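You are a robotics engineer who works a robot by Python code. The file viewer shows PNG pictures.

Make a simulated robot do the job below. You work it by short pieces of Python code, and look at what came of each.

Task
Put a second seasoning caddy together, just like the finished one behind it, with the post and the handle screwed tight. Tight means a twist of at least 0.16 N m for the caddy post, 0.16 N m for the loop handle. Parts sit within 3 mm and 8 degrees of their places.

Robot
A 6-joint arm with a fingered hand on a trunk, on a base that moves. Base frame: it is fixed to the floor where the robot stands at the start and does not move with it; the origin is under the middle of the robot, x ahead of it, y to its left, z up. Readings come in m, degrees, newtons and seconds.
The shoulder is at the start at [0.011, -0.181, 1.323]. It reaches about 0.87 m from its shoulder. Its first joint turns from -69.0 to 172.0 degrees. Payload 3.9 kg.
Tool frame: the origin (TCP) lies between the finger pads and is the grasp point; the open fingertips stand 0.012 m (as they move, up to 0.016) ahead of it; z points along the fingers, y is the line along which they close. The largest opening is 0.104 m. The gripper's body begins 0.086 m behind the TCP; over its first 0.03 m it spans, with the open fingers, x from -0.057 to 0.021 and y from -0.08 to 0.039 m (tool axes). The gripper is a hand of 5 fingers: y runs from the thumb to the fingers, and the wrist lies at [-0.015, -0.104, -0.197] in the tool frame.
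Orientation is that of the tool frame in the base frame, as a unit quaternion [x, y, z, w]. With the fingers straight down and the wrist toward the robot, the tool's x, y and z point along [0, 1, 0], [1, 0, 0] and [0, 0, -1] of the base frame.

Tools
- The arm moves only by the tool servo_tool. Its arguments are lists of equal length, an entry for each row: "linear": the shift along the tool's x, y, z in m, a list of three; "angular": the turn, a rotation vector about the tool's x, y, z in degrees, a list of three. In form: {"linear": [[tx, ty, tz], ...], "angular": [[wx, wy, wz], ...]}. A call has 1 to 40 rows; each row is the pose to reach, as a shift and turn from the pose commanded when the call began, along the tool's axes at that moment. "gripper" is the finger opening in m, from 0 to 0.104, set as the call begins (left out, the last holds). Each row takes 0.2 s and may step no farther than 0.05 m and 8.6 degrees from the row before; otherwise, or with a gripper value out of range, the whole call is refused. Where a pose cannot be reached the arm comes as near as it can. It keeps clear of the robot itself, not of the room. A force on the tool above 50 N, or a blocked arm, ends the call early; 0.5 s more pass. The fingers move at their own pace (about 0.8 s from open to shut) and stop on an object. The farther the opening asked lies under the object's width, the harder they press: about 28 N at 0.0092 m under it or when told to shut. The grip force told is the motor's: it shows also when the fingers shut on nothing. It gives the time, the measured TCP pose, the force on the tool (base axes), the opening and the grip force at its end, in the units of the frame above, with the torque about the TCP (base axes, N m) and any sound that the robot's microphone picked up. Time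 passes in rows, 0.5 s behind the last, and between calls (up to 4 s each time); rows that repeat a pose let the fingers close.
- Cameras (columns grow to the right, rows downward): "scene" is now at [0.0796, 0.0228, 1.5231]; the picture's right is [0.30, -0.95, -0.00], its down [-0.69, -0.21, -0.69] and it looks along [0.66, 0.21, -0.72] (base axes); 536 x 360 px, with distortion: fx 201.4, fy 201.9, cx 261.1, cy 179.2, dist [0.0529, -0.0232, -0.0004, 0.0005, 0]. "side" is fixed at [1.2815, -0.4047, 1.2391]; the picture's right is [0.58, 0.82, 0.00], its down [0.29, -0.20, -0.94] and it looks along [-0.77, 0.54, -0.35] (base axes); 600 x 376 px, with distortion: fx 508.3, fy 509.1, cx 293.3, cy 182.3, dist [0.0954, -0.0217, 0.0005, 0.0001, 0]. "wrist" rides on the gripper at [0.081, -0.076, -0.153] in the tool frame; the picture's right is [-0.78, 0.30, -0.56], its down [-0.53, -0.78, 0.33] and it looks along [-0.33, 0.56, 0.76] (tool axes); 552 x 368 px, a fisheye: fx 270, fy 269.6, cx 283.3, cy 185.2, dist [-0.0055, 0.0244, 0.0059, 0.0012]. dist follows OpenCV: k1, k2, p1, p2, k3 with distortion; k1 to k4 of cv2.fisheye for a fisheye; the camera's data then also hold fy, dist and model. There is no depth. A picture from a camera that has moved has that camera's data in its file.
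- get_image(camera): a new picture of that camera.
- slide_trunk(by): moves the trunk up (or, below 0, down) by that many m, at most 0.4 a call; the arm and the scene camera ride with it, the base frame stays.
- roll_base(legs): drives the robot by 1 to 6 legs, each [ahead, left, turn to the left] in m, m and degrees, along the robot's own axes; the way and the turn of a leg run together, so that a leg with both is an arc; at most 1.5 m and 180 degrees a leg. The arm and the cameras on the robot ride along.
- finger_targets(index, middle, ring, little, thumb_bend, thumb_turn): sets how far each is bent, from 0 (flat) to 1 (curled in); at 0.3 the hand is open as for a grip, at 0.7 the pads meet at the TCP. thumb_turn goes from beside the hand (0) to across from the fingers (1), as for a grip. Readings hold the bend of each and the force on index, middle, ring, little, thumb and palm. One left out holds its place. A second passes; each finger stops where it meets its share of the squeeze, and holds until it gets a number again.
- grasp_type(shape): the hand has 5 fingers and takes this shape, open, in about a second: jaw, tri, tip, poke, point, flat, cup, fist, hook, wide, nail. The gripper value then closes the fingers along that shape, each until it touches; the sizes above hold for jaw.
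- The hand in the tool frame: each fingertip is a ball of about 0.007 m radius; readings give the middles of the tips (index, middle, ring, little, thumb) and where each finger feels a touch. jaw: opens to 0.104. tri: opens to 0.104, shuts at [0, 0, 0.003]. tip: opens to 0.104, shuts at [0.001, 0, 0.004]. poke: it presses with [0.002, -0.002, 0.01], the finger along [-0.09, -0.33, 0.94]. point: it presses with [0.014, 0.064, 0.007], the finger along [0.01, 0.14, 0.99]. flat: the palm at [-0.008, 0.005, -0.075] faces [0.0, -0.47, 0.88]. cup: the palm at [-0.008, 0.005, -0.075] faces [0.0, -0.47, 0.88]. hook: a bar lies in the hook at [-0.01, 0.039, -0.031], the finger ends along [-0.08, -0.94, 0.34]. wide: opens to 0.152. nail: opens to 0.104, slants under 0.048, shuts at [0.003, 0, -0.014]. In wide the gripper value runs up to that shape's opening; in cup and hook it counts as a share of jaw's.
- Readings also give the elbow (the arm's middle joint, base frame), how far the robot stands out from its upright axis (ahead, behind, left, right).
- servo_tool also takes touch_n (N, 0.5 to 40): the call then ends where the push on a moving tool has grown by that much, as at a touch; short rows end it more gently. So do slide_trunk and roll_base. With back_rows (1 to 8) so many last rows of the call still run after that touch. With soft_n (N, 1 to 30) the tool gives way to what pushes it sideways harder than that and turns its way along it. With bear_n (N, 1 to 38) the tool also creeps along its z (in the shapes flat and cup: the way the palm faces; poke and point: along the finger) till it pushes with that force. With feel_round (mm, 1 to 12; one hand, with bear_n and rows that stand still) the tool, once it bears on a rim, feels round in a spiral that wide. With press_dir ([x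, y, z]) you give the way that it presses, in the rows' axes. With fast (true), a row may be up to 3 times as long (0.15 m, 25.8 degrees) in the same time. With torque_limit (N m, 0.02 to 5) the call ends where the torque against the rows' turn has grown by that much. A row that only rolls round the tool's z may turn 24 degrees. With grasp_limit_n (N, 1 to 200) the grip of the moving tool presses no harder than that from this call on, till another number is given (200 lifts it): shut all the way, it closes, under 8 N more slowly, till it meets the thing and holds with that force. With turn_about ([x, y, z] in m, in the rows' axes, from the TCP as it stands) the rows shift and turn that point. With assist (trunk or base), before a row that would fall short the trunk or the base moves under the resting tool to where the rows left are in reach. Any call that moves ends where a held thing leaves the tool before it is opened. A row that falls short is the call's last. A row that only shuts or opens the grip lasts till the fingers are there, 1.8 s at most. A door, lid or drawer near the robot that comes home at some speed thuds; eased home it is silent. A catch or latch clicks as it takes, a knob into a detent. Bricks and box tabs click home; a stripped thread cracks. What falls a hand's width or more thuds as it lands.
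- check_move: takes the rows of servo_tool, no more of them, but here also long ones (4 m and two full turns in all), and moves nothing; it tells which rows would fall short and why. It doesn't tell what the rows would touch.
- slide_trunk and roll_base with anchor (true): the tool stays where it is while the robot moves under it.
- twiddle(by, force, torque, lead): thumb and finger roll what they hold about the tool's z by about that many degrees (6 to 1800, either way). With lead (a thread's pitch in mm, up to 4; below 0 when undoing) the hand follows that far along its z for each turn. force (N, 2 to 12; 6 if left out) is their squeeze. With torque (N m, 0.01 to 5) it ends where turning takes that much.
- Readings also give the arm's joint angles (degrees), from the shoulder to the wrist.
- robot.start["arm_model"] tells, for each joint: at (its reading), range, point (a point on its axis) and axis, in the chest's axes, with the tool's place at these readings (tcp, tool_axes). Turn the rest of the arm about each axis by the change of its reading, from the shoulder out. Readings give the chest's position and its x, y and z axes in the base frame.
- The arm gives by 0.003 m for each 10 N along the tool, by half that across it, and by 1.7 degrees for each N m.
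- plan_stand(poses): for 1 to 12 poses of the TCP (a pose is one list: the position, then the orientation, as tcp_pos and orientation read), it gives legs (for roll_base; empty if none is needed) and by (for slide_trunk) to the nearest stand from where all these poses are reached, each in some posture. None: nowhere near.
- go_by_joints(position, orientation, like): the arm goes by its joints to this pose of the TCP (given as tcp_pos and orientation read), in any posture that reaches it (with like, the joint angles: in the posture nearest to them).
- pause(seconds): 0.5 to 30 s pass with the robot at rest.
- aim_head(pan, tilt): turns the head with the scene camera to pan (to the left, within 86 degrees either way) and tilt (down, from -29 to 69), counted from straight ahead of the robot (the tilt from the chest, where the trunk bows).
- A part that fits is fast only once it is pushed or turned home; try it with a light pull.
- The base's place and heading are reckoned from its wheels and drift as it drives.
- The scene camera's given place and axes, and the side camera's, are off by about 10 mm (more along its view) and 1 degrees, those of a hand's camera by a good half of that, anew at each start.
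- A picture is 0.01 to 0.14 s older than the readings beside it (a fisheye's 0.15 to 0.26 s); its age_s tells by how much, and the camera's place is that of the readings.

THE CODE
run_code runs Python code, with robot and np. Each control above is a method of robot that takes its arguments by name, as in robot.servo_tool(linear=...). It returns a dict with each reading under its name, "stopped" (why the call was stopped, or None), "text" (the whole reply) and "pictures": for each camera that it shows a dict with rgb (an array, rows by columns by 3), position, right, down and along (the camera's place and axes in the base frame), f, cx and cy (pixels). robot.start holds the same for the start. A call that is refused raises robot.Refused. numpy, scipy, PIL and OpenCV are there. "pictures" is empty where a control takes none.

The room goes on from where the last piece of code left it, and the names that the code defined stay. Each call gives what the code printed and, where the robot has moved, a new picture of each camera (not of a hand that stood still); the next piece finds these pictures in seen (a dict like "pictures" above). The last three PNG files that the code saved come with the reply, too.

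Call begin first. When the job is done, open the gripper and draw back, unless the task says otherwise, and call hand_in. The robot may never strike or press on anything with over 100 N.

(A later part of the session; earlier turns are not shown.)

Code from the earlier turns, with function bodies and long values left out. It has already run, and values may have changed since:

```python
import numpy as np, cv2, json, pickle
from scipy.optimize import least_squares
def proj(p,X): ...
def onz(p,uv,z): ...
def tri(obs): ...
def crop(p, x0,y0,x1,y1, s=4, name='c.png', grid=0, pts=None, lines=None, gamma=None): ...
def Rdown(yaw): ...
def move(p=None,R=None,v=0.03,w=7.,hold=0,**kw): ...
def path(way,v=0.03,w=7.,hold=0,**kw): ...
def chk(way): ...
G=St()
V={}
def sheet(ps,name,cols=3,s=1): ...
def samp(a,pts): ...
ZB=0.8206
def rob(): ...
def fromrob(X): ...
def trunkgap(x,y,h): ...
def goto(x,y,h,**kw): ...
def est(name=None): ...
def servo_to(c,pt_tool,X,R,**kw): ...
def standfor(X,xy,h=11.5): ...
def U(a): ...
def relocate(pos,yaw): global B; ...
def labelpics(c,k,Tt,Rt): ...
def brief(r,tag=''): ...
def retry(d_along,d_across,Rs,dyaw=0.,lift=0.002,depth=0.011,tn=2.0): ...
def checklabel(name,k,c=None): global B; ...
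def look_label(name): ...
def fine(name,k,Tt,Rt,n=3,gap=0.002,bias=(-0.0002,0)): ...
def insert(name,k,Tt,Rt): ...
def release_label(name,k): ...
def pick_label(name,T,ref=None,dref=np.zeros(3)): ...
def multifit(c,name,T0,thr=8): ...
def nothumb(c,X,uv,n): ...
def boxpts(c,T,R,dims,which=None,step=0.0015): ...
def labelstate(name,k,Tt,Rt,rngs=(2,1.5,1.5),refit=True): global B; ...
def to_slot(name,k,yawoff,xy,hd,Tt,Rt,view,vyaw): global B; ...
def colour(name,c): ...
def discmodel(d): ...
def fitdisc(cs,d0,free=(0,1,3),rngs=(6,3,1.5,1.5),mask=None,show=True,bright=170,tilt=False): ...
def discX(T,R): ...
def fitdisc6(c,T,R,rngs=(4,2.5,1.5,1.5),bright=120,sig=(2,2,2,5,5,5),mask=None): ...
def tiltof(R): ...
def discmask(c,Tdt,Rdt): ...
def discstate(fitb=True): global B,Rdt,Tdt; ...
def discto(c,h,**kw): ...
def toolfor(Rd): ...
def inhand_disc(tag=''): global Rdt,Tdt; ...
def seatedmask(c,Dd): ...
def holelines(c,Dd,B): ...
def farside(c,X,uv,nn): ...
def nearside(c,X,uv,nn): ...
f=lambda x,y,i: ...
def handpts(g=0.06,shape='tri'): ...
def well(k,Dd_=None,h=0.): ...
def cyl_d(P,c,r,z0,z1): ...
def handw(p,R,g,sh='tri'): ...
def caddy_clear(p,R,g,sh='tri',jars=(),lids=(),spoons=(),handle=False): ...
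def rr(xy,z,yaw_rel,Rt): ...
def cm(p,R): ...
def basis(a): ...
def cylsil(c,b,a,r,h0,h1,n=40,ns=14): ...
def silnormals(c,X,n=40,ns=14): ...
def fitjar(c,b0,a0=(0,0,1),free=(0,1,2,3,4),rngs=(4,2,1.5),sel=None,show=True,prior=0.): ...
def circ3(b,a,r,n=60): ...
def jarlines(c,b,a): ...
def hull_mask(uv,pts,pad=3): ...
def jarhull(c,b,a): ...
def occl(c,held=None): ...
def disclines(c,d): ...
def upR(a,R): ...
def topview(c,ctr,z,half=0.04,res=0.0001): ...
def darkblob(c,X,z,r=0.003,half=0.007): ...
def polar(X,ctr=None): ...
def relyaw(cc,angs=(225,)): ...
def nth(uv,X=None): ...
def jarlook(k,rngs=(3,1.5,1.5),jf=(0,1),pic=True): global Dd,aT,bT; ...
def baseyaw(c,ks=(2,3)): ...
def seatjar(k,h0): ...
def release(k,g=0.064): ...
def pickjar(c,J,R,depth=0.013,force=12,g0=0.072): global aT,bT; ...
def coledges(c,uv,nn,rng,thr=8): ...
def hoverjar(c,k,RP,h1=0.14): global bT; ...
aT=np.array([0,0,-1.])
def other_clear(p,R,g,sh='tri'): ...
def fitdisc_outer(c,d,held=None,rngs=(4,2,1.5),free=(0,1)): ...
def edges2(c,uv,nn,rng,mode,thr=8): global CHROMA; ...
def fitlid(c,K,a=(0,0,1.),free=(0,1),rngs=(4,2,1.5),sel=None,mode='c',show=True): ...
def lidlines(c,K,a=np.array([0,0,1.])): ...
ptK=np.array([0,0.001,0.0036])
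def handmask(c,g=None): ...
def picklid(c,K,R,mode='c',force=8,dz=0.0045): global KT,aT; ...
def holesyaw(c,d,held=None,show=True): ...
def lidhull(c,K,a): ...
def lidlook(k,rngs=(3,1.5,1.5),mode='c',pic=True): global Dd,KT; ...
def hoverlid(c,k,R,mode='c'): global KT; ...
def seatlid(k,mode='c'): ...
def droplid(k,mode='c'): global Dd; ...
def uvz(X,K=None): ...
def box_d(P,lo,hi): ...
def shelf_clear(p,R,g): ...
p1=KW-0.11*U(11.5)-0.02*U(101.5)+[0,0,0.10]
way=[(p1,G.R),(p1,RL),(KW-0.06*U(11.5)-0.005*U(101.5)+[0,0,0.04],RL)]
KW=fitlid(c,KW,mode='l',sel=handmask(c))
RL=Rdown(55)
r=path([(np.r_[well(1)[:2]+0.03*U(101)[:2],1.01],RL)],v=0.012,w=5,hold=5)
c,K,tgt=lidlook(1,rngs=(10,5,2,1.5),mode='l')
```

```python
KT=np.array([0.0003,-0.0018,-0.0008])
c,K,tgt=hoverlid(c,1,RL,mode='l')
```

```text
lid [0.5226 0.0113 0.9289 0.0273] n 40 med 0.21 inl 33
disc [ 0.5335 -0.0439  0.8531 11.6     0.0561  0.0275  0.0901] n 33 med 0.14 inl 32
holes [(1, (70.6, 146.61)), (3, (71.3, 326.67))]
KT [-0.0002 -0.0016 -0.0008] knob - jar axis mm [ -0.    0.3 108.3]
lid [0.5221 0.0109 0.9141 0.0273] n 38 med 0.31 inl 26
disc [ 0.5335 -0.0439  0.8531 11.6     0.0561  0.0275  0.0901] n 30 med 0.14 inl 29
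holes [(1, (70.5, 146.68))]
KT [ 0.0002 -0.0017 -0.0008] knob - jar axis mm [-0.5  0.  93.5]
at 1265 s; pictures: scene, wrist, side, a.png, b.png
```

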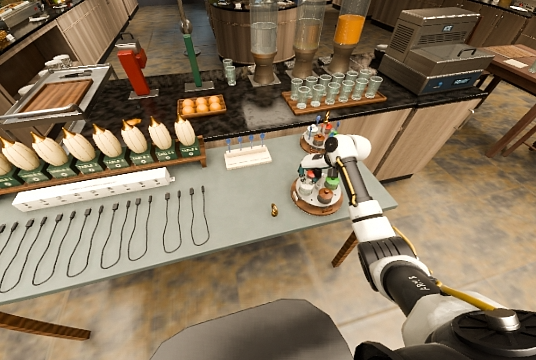

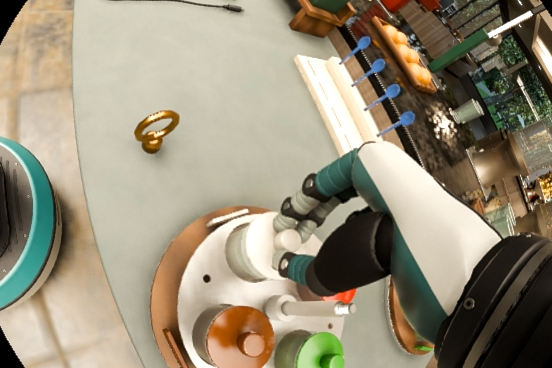

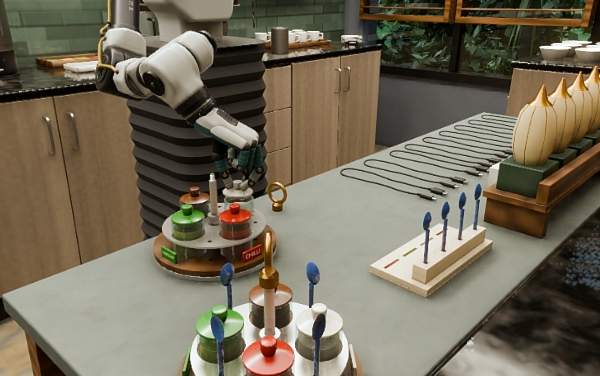

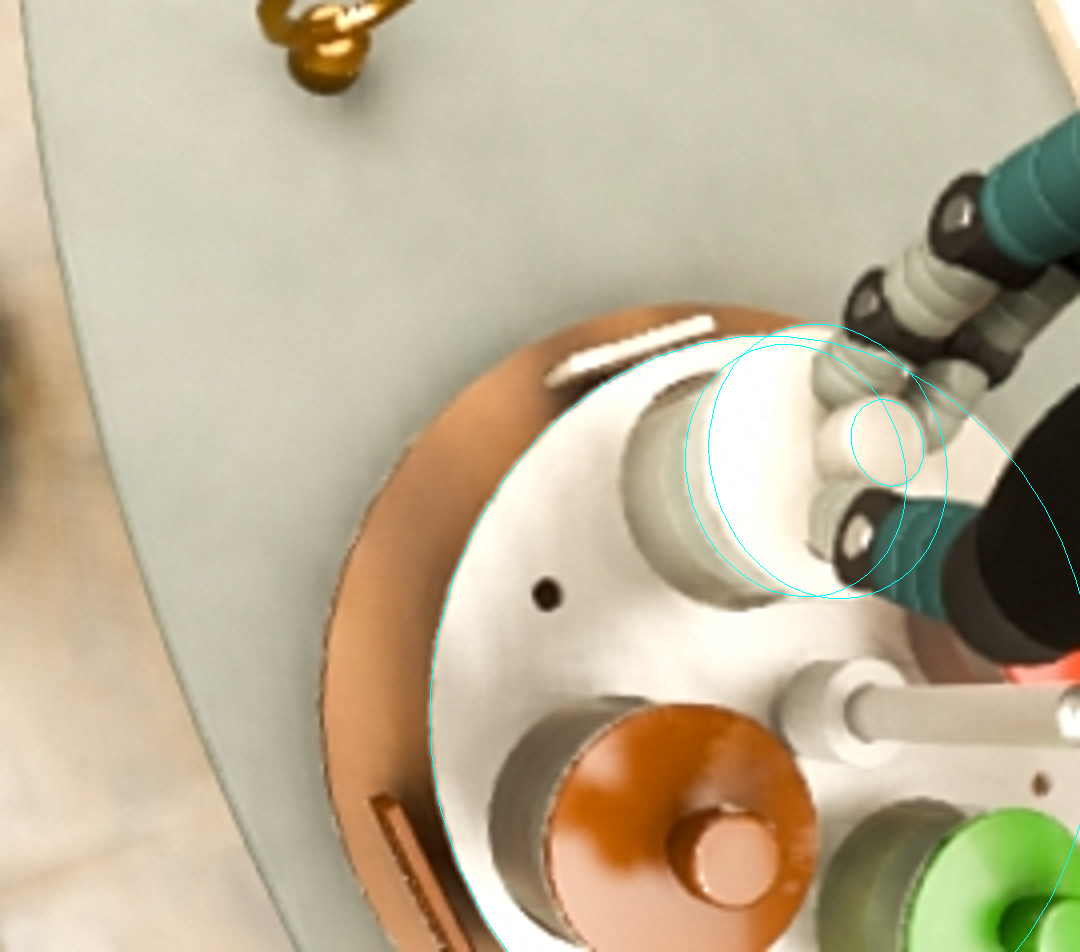

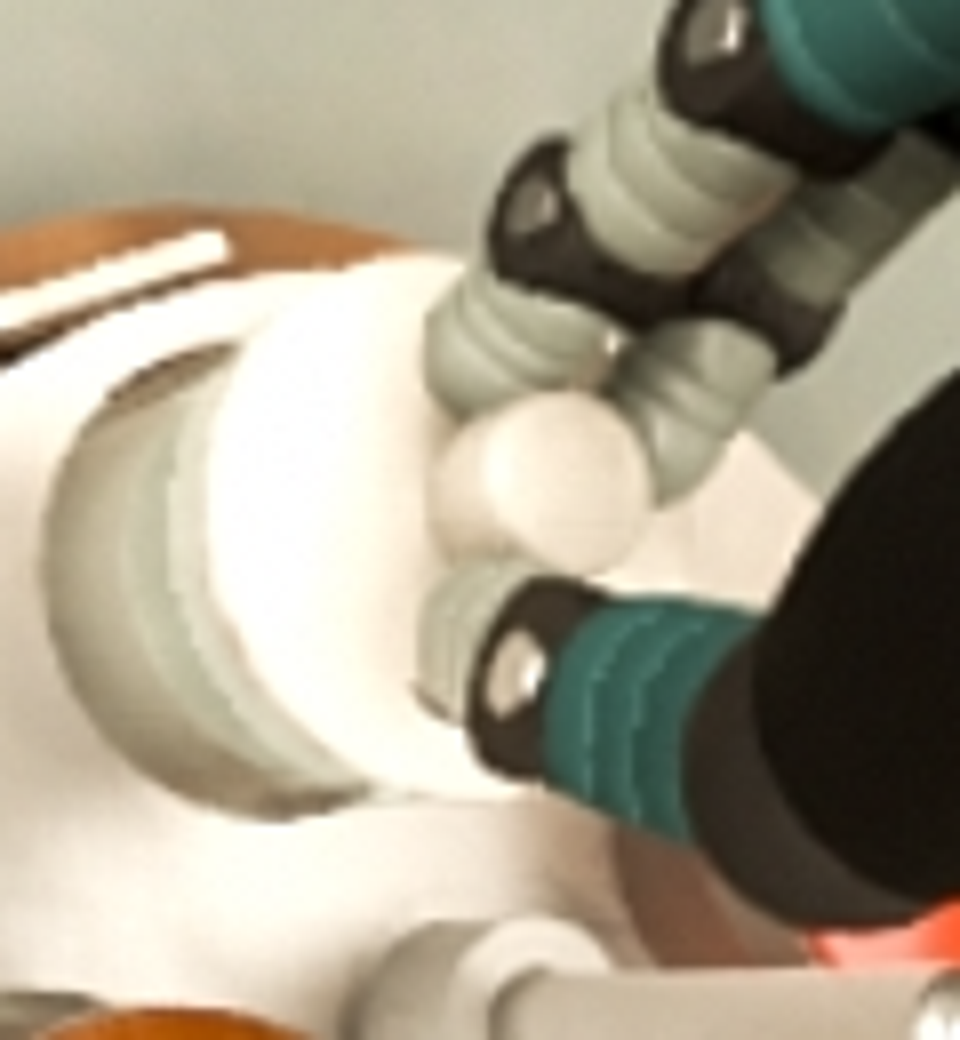

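```python
c,K,tgt=seatlid(1,mode='l')
crop(c,220,180,340,310,7,'a.png')
if K[2]-ZB<0.0855: c=droplid(1,mode='l')
```

```text
!! err 0.0049 0.1
 t1270 p [0.5239 0.0117 0.9007] yaw54.8 F [0.6, -0.7, -0.2] w 0.0068 ff [5.6, 2.2, 0.0, 0.0, 6.4, 0.0] STOP:stopped in row 21: the force on the tool changed by as much  
 t1271 p [0.5234 0.0118 0.9023] yaw54.8 F [0.7, -0.4, 0.5] w 0.0068 ff [5.7, 2.2, 0.1, 0.0, 6.5, 0.0]   | mean force: [0.41, -0.27, 0.39]
lid [0.5218 0.0108 0.9019 0.0273] n 38 med 0.30 inl 29
disc [ 0.5336 -0.0445  0.8531 11.6     0.0561  0.0275  0.0901] n 28 med 0.09 inl 28
holes [(1, (70.7, 146.65))]
KT [ 0.0004 -0.0019 -0.0008] knob - jar axis mm [-0.8  0.4 81.3]
 t1277 p [0.5222 0.0119 0.9512] yaw55.1 F [0.8, 0.4, 0.1] w 0.0285 ff [0.0, 0.0, 0.1, 0.0, 0.1, 0.1]   | mean force: [0.05, -0.18, 0.21]
disc [ 0.5329 -0.0438  0.8531 11.6     0.0561  0.0275  0.0901] n 37 med 0.16 inl 37
lid [0.5214 0.0114 0.9026 0.0273] n 51 med 0.23 inl 39
[-0.2437  0.3377 82.    ]
at 1277 s; pictures: scene, wrist, side, a.png, b.png, c.png
```

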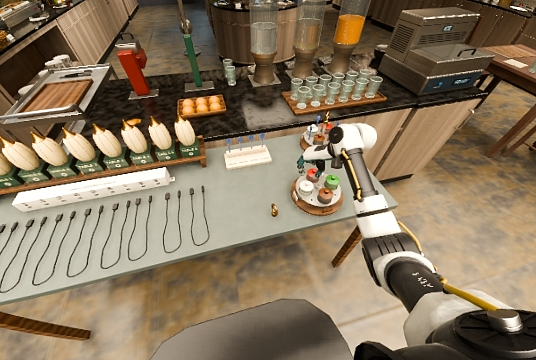

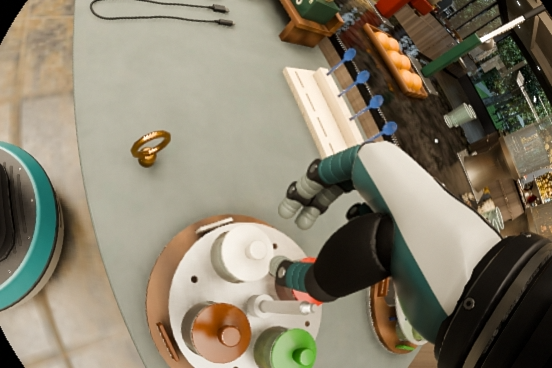

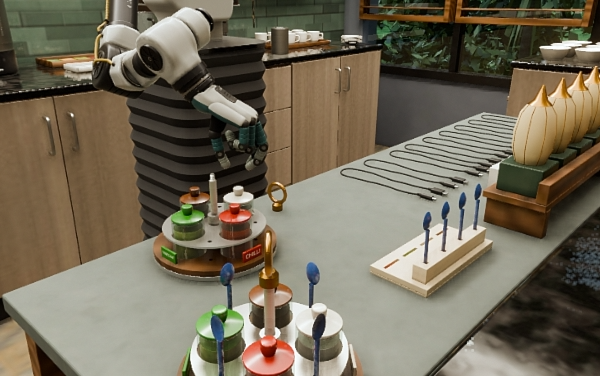

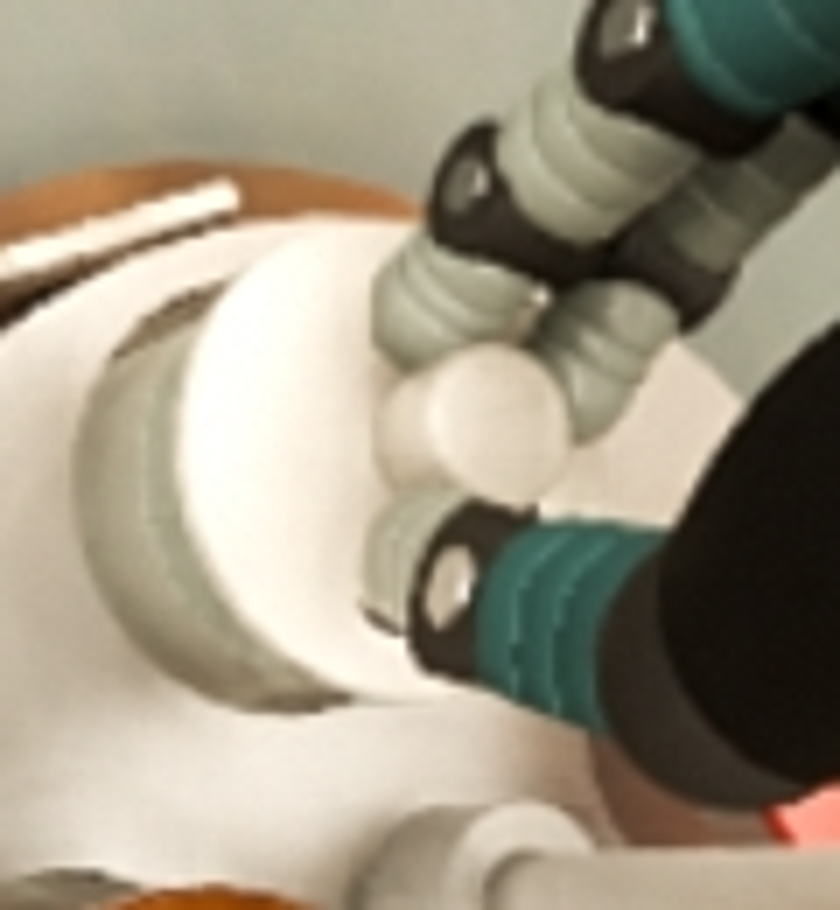

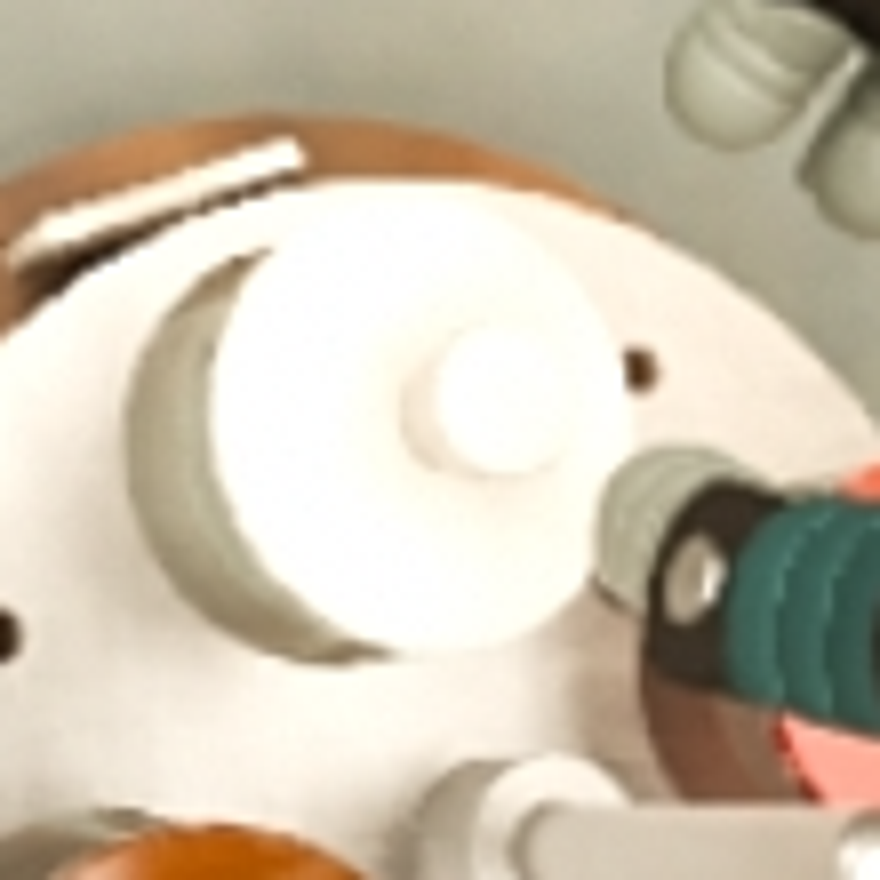

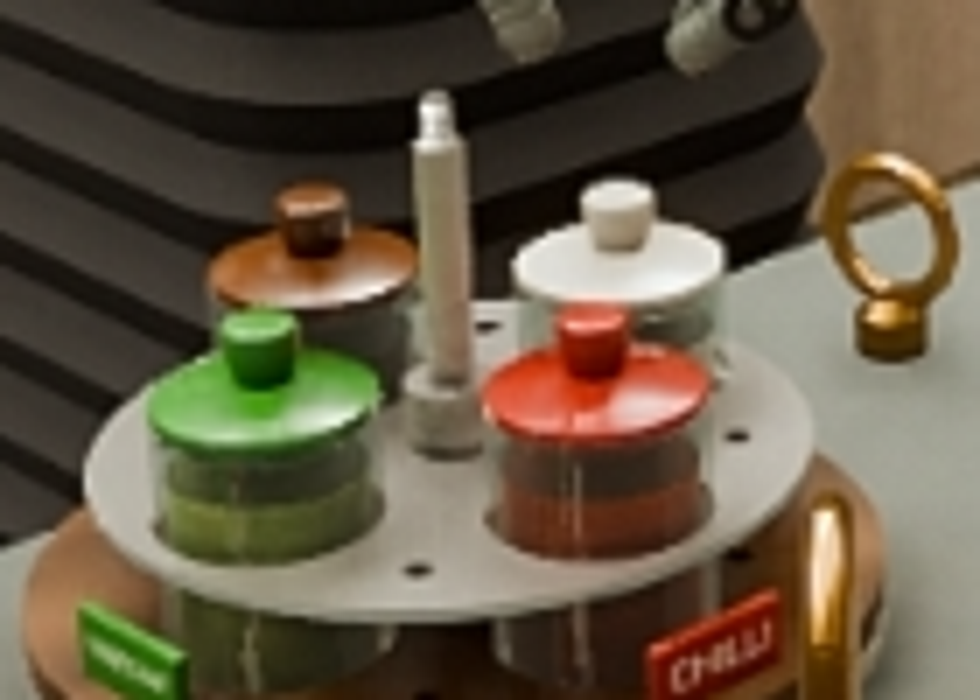

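```python
crop(V['rack_c'],0,0,230,190,5,'a.png',grid=20)
crop(V['rack_b'],0,0,230,190,5,'b.png',grid=20)
crop(V['rack_a'],0,20,230,210,5,'c.png',grid=20)
for n in 'abc': print(n,np.round(V['rack_'+n]['position'],4))
```

```text
a [0.7476 0.1357 1.0577]
b [0.7505 0.1423 1.0041]
c [0.7535 0.1406 0.9976]
at 1277 s; pictures: a.png, b.png, c.png
```

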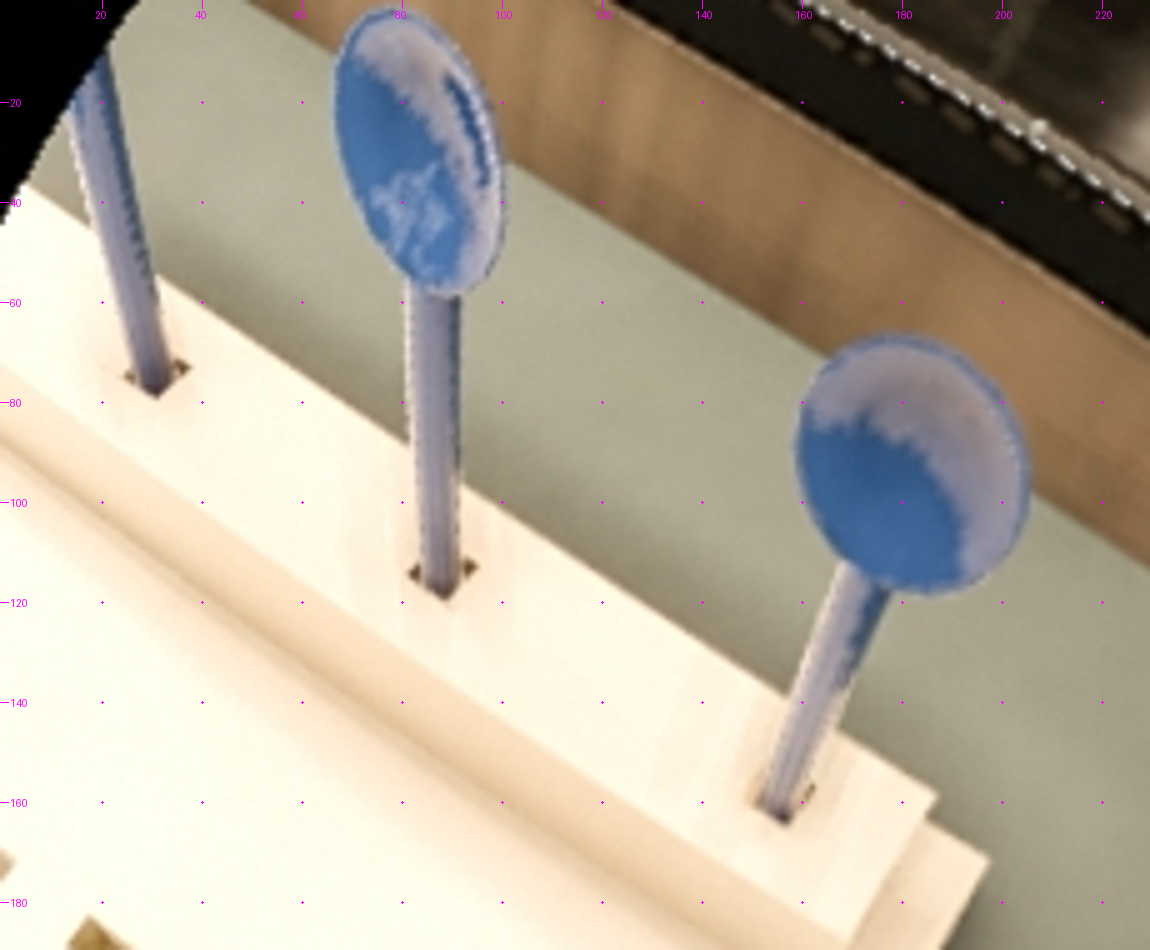

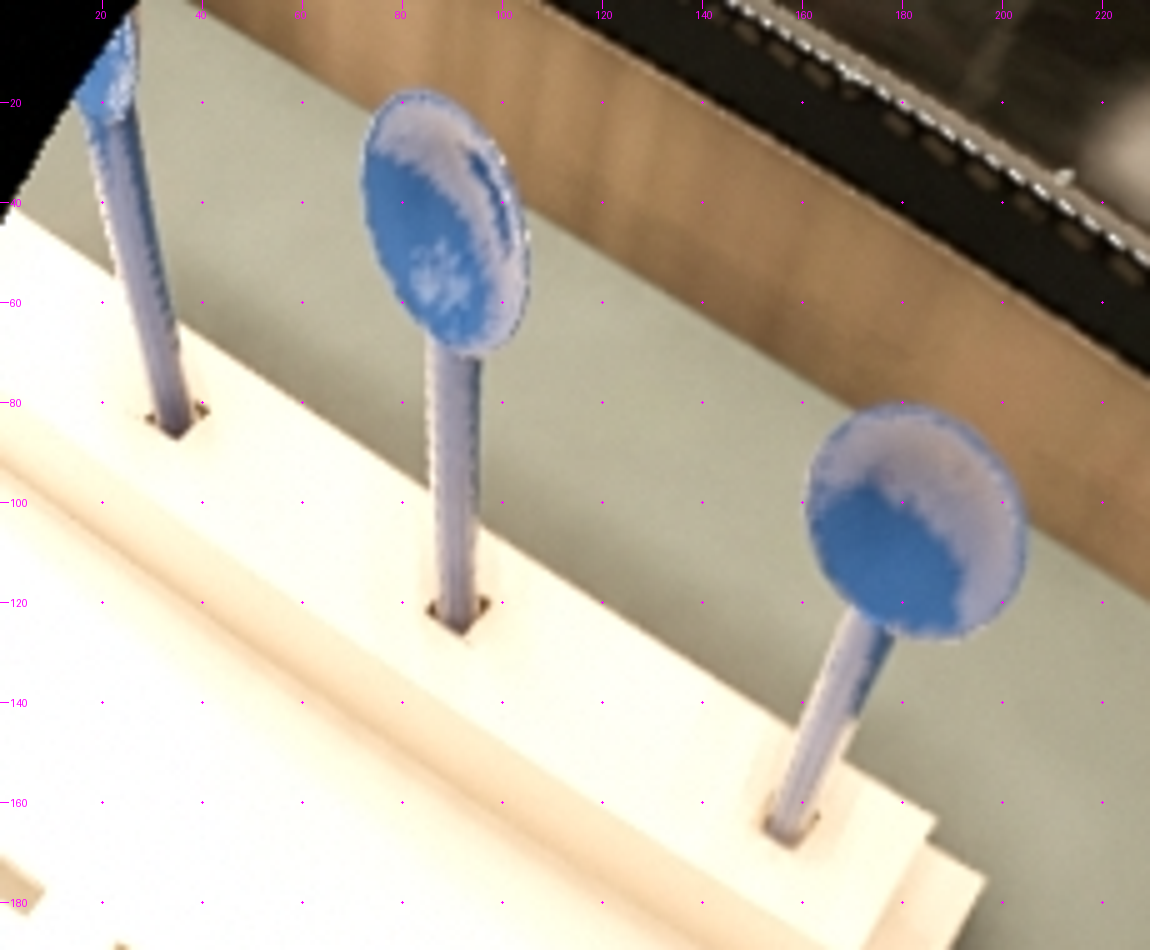

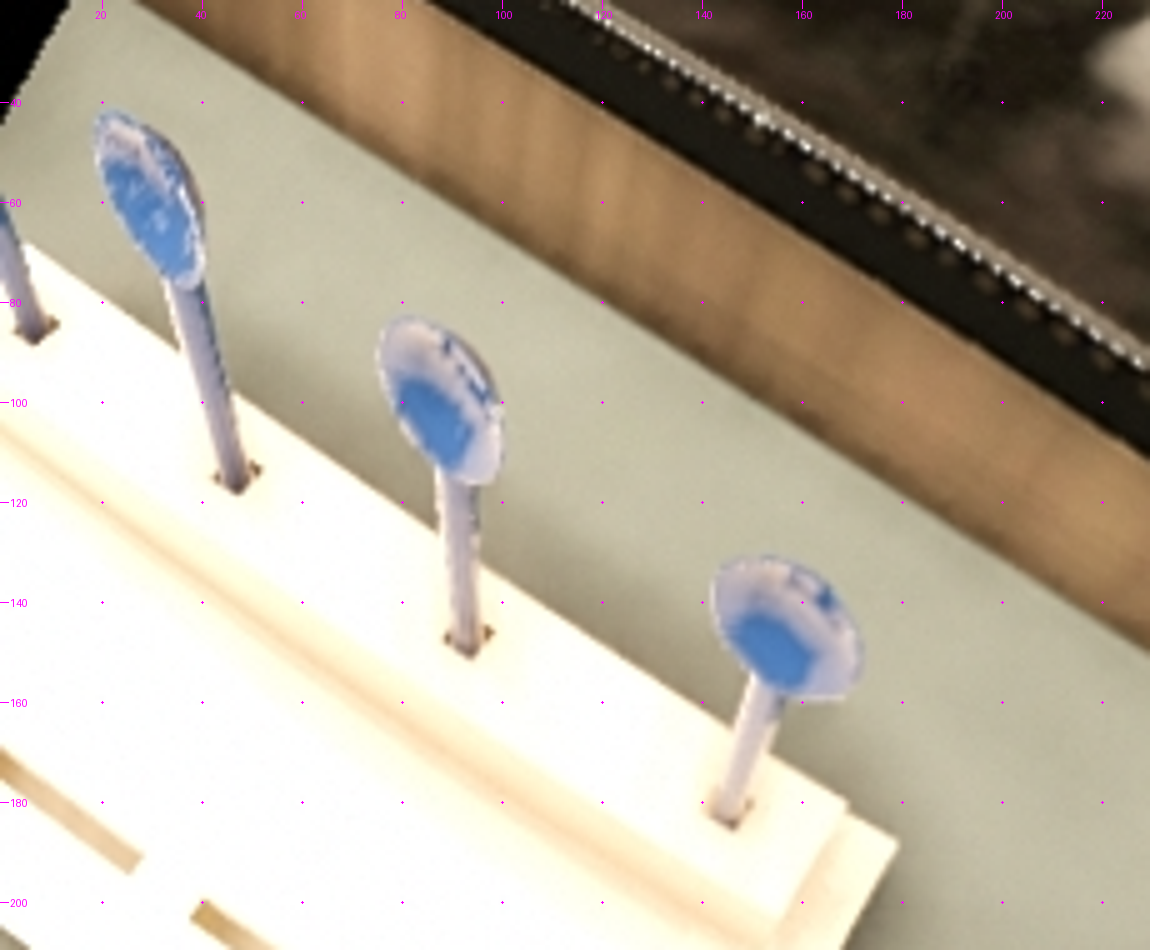

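```python
SP=dict(a=0.010,b=0.003,c=0.014,off=0.002,L=0.105,r=0.0022)   # half width, half thickness, half length, offset, tip-to-bowl-centre, stem radius
def spoonR(face,tx=0,ty=0):
    """columns: facing direction, width direction, up"""
    up=np.array([np.radians(tx),np.radians(ty),1.]); up/=np.linalg.norm(up); f=U(face)-up*(U(face)@up); f/=np.linalg.norm(f)
    return np.c_[f,np.cross(up,f),up]
def spoonsil(c,C,Rs,sp,s0,s1,n=36,ns=12):
    """C: point on the stem axis at the bowl's centre height; stem edges from s0 to s1 below C"""
    E=C+Rs[:,0]*sp['off']; A=Rs*np.array([sp['b'],sp['a'],sp['c']]); q=np.linalg.solve(A,np.array(c['position'])-E); d=np.linalg.norm(q); w=q/d
    u=np.cross(w,[0,0,1.]); u/=np.linalg.norm(u); v=np.cross(w,u); t=np.linspace(0,2*np.pi,n,endpoint=False)
    X=E+(w/d+np.sqrt(1-1/d**2)*(np.cos(t)[:,None]*u+np.sin(t)[:,None]*v))@A.T
    s=np.linspace(s0,s1,ns); P=C-s[:,None]*Rs[:,2]; side=np.cross(Rs[:,2],np.array(c['position'])-C); side/=np.linalg.norm(side)
    return np.r_[X,P+sp['r']*side,P-sp['r']*side]
def spoonnorm(c,X,n=36,ns=12):
    uv=proj(c,X); t=np.roll(uv[:n],-1,0)-np.roll(uv[:n],1,0); q=np.c_[t[:,1],-t[:,0]]; q*=np.sign(((uv[:n]-uv[:n].mean(0))*q).sum(1))[:,None]
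    L_,R_=uv[n:n+ns],uv[n+ns:]; t=np.gradient((L_+R_)/2,axis=0); q2=np.c_[t[:,1],-t[:,0]]; q2*=np.sign(((L_-R_)*q2).sum(1))[:,None]
    nn=np.r_[q,q2,-q2]; return uv,nn/np.linalg.norm(nn,axis=1)[:,None]
def blue(c):
    if 'blue' not in c:
        im=c['rgb'].astype(float)+8; c['blue']=100*np.log(im[...,2]/(0.35*im[...,0]+0.65*im[...,1]))
    return c['blue']
def blueedges(c,uv,nn,rng,thr=3):
    im=blue(c)[...,None].repeat(3,2); s=np.arange(-rng-1,rng+1.01,0.25); off=np.zeros(len(uv)); ok=np.zeros(len(uv),bool); rgb=c['rgb'].astype(float)
    for i in range(len(uv)):
        if not(3<uv[i,0]<rgb.shape[1]-3 and 3<uv[i,1]<rgb.shape[0]-3): continue
        P=uv[i]+s[:,None]*nn[i]; pr=samp(im,P)[:,0]; g=pr[:-4]-pr[4:]; ss=s[2:-2]
        cc=samp(rgb,P); gl=np.linalg.norm(cc[4:]-cc[:-4],axis=1)
        sc=np.clip(g,0,None)**0.5*gl*np.exp(-0.5*(ss/(rng*1.2))**2); j=int(np.argmax(sc))
        if g[j]>thr and 0<j<len(g)-1:
            w=np.clip(sc[max(0,j-3):j+4]-0.7*sc[j],0,None); off[i]=(w*ss[max(0,j-3):j+4]).sum()/w.sum(); ok[i]=True
    return off,ok
NAMES=['x','y','z','face','tx','ty','a','b','c','off','r']
def fitspoon(cs,C,face,tx=0,ty=0,free=('x','y','z','face','tx','ty'),s=(0.022,0.064),rngs=(4,2,1.5),sel=None,show=True,shifts=None):
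    if isinstance(cs,dict): cs=[cs]
    y=np.r_[np.array(C)*1000,face,tx,ty,[SP[k]*1000 for k in NAMES[6:]]]; idx=[NAMES.index(k) for k in free]
    def mod(c,y,i): return spoonsil(c,y[:3]/1000+(0 if shifts is None else shifts[i]),spoonR(*y[3:6]),dict(zip(NAMES[6:],y[6:]/1000)),*s)
    for rng in rngs:
        D=[]
        for i,c in enumerate(cs):
            X=mod(c,y,i); uv,nn=spoonnorm(c,X); off,ok=blueedges(c,uv,nn,rng)
            ax=proj(c,np.array([y[:3]/1000-spoonR(*y[3:6])[:,2]*t for t in (0.011,0.014,0.017,0.02)])); wpx=np.linalg.norm(uv[36]-uv[48])
            ok[:36]&=np.linalg.norm(uv[:36,None]-ax[None],axis=2).min(1)>0.6*wpx
            ok[36:]&=~hull_mask(uv[36:],uv[:36],1.5)
            if sel is not None: ok&=sel(uv,X)
            D.append((c,ok,uv+nn*off[:,None],nn,i))
        def f(d):
            z=y.copy(); z[idx]+=d; return np.concatenate([((proj(c,mod(c,z,i))-e)*nn).sum(1)[ok] for c,ok,e,nn,i in D])
        r_=least_squares(f,np.zeros(len(idx)),loss='cauchy',f_scale=max(0.3,rng/5)); y[idx]+=r_.x
    if show: print('spoon',{k:round(float(y[NAMES.index(k)]),2) for k in free},'n',len(r_.fun),'med %.2f'%np.median(np.abs(r_.fun)),'inl',(np.abs(r_.fun)<0.5).sum())
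    return y
def spoonlines(c,y,s=(0.014,0.105)):
    uv=proj(c,spoonsil(c,y[:3]/1000,spoonR(*y[3:6]),dict(zip(NAMES[6:],y[6:]/1000)),*s)); return [np.r_[uv[:36],uv[:1]],uv[36:48],uv[48:]]
ca,cb,cc=V['rack_a'],V['rack_b'],V['rack_c']
H=[onz(cb,(157.5,164),0.84),onz(cb,(91,121.5),0.84),onz(cb,(35,82.5),0.84)]; print(H)
Y=[]
for i,(ua,ub,uc) in enumerate([((157,145),(183,104),(182,92)),((87.5,100),(88.5,44),(83.5,30))]):
    X,e=tri([(ca,ua),(cb,ub),(cc,uc)]); print(X,e)
    for c in (ca,cb,cc):
        y=fitspoon(c,np.r_[H[i][:2],0.910],191,free=('x','y','z','face','tx','ty'),rngs=(6,4,2,1.5))
    y=fitspoon([ca,cb,cc],y[:3]/1000,*y[3:6],free=NAMES); Y.append(y)
crop(cc,40,0,230,180,5,'a.png',lines=spoonlines(cc,Y[0],(0.014,0.07))+spoonlines(cc,Y[1],(0.014,0.07)))
```

```text
[array([0.8254, 0.1725, 0.84  ]), array([0.8142, 0.2267, 0.84  ]), array([0.8039, 0.2807, 0.84  ])]
[0.8208 0.1713 0.9126] [[-0.1, 0.2], [-0.5, -1.2], [0.6, 1.0]]
spoon {'x': 816.62, 'y': 168.41, 'z': 924.9, 'face': 188.54, 'tx': -4.89, 'ty': -2.11} n 42 med 0.18 inl 34
spoon {'x': 818.31, 'y': 169.48, 'z': 917.08, 'face': 190.18, 'tx': -2.19, 'ty': -1.91} n 52 med 0.11 inl 36
spoon {'x': 817.63, 'y': 169.68, 'z': 918.07, 'face': 190.46, 'tx': -2.35, 'ty': -0.88} n 49 med 0.14 inl 43
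spoon {'x': 821.89, 'y': 171.62, 'z': 909.18, 'face': 192.09, 'tx': 0.48, 'ty': 0.45, 'a': 10.83, 'b': 0.0, 'c': 14.88, 'off': -0.38, 'r': 2.78} n 132 med 0.33 inl 77
[0.8096 0.2236 0.9131] [[0.2, 0.2], [-0.9, -0.8], [0.6, 0.6]]
spoon {'x': 828.94, 'y': 252.02, 'z': 874.38, 'face': 203.95, 'tx': 0.26, 'ty': 9.26} n 40 med 0.37 inl 25
spoon {'x': 808.62, 'y': 219.25, 'z': 917.04, 'face': 187.54, 'tx': -2.46, 'ty': -2.98} n 50 med 0.35 inl 32
spoon {'x': 805.24, 'y': 215.66, 'z': 920.92, 'face': 182.05, 'tx': -5.48, 'ty': -6.13} n 42 med 0.21 inl 29
spoon {'x': 800.09, 'y': 208.2, 'z': 929.23, 'face': 189.09, 'tx': -2.04, 'ty': -2.17, 'a': 8.4, 'b': 1.62, 'c': 12.47, 'off': 1.69, 'r': 2.37} n 103 med 0.18 inl 78
at 1277 s; pictures: a.png
```

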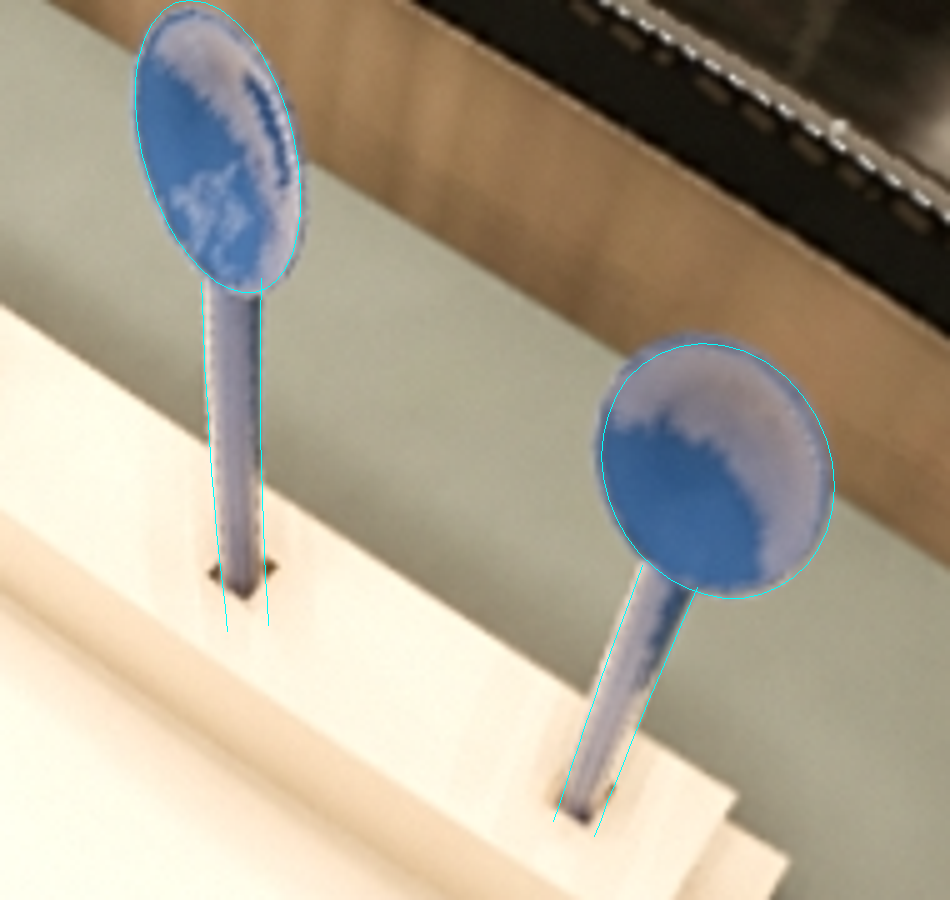

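```python
S1=np.r_[H[0][:2],0.911]
path([(np.r_[G.p[:2],1.04],G.R),(fromrob([0.50,-0.28,1.04]),Rdown(11))],v=0.02,quiet=True,gripper=0.028)
st=standfor(S1,(0.65,-0.26),11.5); print(st,trunkgap(*st))
goto(st[0]-0.04,st[1]-0.008,11.5); goto(*st)
CS=[]
for yaw,du,dv,z in ((-25,-0.015,-0.02,0.965),(11,-0.035,0.0,0.955),(55,-0.06,0.0,0.955)):
    p=S1+du*U(11.5)+dv*U(101.5); p[2]=z
    print(chk([(p,Rdown(yaw))]))
    r=move(p,Rdown(yaw),v=0.015,hold=5); CS.append(est())
ims=[]
for c in CS:
    uv=proj(c,S1-[0,0,0.03]).astype(int); print(uv); ims.append(c['rgb'][uv[1]-50:uv[1]+50,uv[0]-50:uv[0]+50])
sheet(ims,'a.png',2,6)
```

```text
(np.float64(0.13659493967593983), np.float64(0.29764883641767215), 11.5) 0.04123141401939928
roll t1283 p [0.6455 0.1164 1.0401] yaw11.1 F [0.0, 0.1, -0.5] w 0.0285 ff [0.0, 0.0, 0.0, 0.0, 0.0, 0.1]  
  base [0.1037, 0.2969, 11.6] q [22.3, 12.2, 0.0, 115.6, 11.5, -100.2, 5.4]
roll t1284 p [0.6768 0.1156 1.0406] yaw11.0 F [0.4, 0.2, 0.3] w 0.0285 ff [0.1, 0.0, 0.0, 0.1, 0.1, 0.1]  
  base [0.1362, 0.2906, 11.4] q [22.2, 12.3, 0.0, 115.6, 11.6, -100.2, 5.4]
(np.float64(0.0), np.float64(19.0), array([ 41.,  -2.,   0.,  64., -23., -75.,  37.]))
 t1288 p [0.8148 0.1498 0.9652] yaw-24.9 F [-0.2, 0.7, -1.2] w 0.0285 ff [0.0, 0.1, 0.0, 0.0, 0.1, 0.0]   | mean force: [-0.28, 0.09, -0.21]
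(np.float64(0.0), np.float64(22.0), array([ 34.,   3.,   0.,  78.,   3., -75.,  -0.]))
 t1290 p [0.7902 0.1629 0.9544] yaw11.0 F [-0.7, -1.0, 1.2] w 0.0285 ff [0.0, 0.1, 0.1, 0.1, 0.0, 0.1]   | mean force: [-0.14, -0.09, 0.19]
(np.float64(0.0), np.float64(29.0), array([ 38.,  13.,   0.,  75.,  38., -86., -43.]))
 t1292 p [0.7652 0.1597 0.9552] yaw54.8 F [-0.1, 0.0, -0.3] w 0.0285 ff [0.0, 0.0, 0.0, 0.0, 0.0, 0.0]   | mean force: [-0.04, 0.08, -0.18]
[220 242]
[257 219]
[293 231]
at 1292 s; pictures: scene, wrist, side, a.png
```

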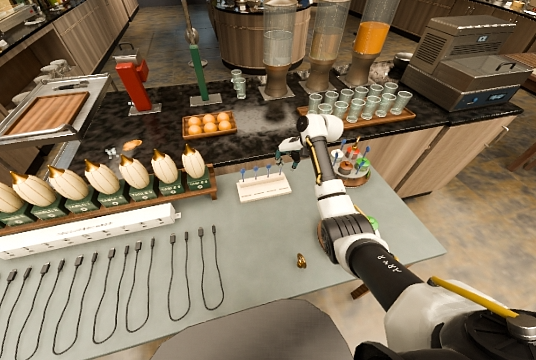

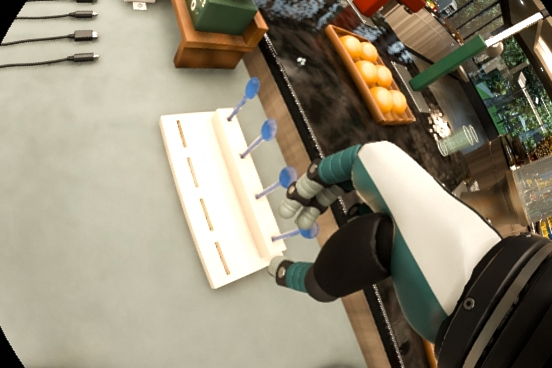

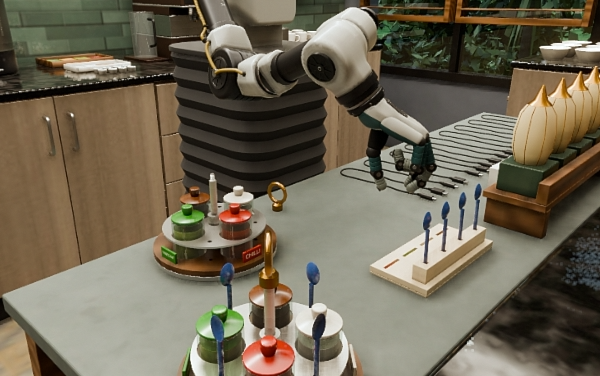

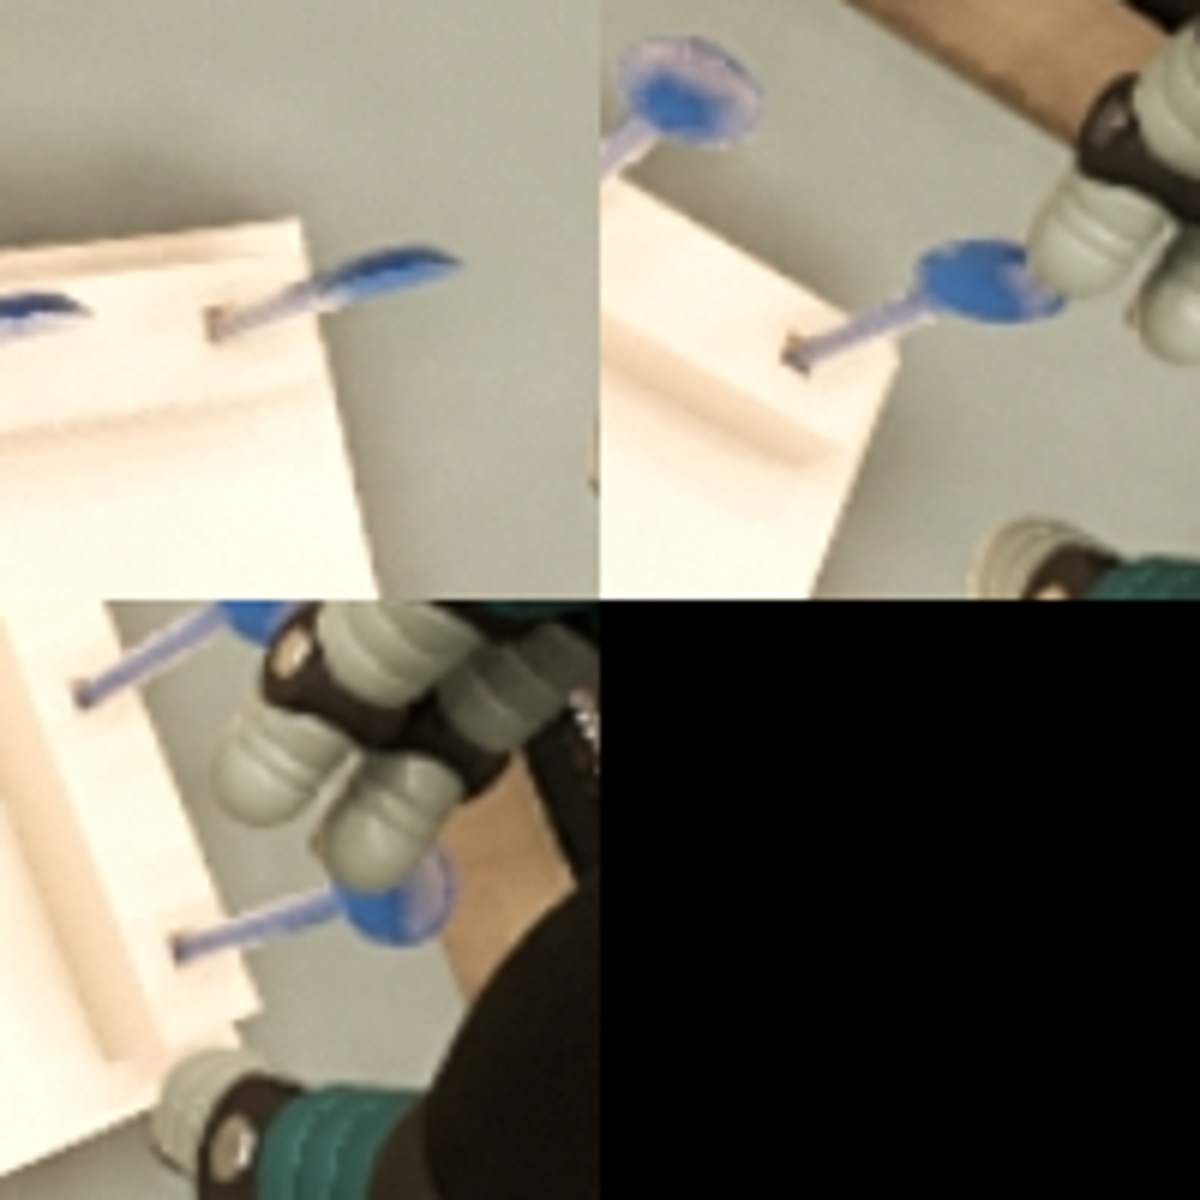

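```python
def spoonsil(c,C,Rs,sp,s0,s1,n=36,ns=12):
    E=C+Rs[:,0]*sp['off']; A=Rs*np.array([sp['b'],sp['a'],sp['c']]); q=np.linalg.solve(A,np.array(c['position'])-E); w=q/np.linalg.norm(q)
    ex=np.array([1.,0,0]); nn=np.cross(w,ex); nn/=np.linalg.norm(nn); m=np.cross(w,nn); m*=np.sign(m[0]); m2=np.cross(ex,nn); m2*=np.sign(m2@m+1e-12)
    t=np.linspace(0,2*np.pi,n,endpoint=False); ct,st=np.cos(t)[:,None],np.sin(t)[:,None]
    X=E+(ct*nn+st*np.where(st>0,m2,m))@A.T
    s=np.linspace(s0,s1,ns); P=C-s[:,None]*Rs[:,2]; side=np.cross(Rs[:,2],np.array(c['position'])-C); side/=np.linalg.norm(side)
    return np.r_[X,P+sp['r']*side,P-sp['r']*side]
SP.update(a=0.0105,b=0.0045,c=0.0145,off=0.002,r=0.0024)
hm=handmask(CS[2])
holes=[(170+215/6,192+325/6),(207+(795-600)/6,169+355/6),(243+180/6,181+(948-600)/6)]
Xh,e=tri(list(zip(CS,[np.array(h)-0.5 for h in holes]))); print('hole',Xh,e)
sh=[np.r_[(onz(c,np.array(h)-0.5,Xh[2])-Xh)[:2],0] for c,h in zip(CS,holes)]; print(np.round(sh,4))
y=fitspoon(CS,np.r_[Xh[:2],0.911],191,rngs=(6,4,2,1.5),sel=hm,shifts=sh)
y=fitspoon(CS,y[:3]/1000,*y[3:6],free=NAMES,rngs=(2,1.5,1.5),sel=hm,shifts=sh)
ims=[]
for i,c in enumerate(CS):
    uv=proj(c,S1-[0,0,0.03]).astype(int); yy=y.copy(); yy[:3]+=sh[i]*1000
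    crop(c,uv[0]-35,uv[1]-30,uv[0]+40,uv[1]+30,10,'abc'[i]+'.png',lines=spoonlines(c,yy,(0.014,0.07)))
```

```text
hole [0.8282 0.1729 0.834 ] [[0.2, 0.4], [-0.3, -0.7], [0.1, 0.4]]
[[ 0.0005  0.0002  0.    ]
 [-0.0005 -0.0008  0.    ]
 [-0.      0.0005  0.    ]]
spoon {'x': 825.55, 'y': 170.52, 'z': 907.49, 'face': 192.03, 'tx': -2.53, 'ty': -1.44} n 102 med 0.26 inl 78
spoon {'x': 827.53, 'y': 171.1, 'z': 907.53, 'face': 190.65, 'tx': -0.59, 'ty': -0.61, 'a': 10.78, 'b': 3.59, 'c': 14.74, 'off': 3.61, 'r': 1.9} n 108 med 0.14 inl 94
at 1292 s; pictures: a.png, b.png, c.png
```

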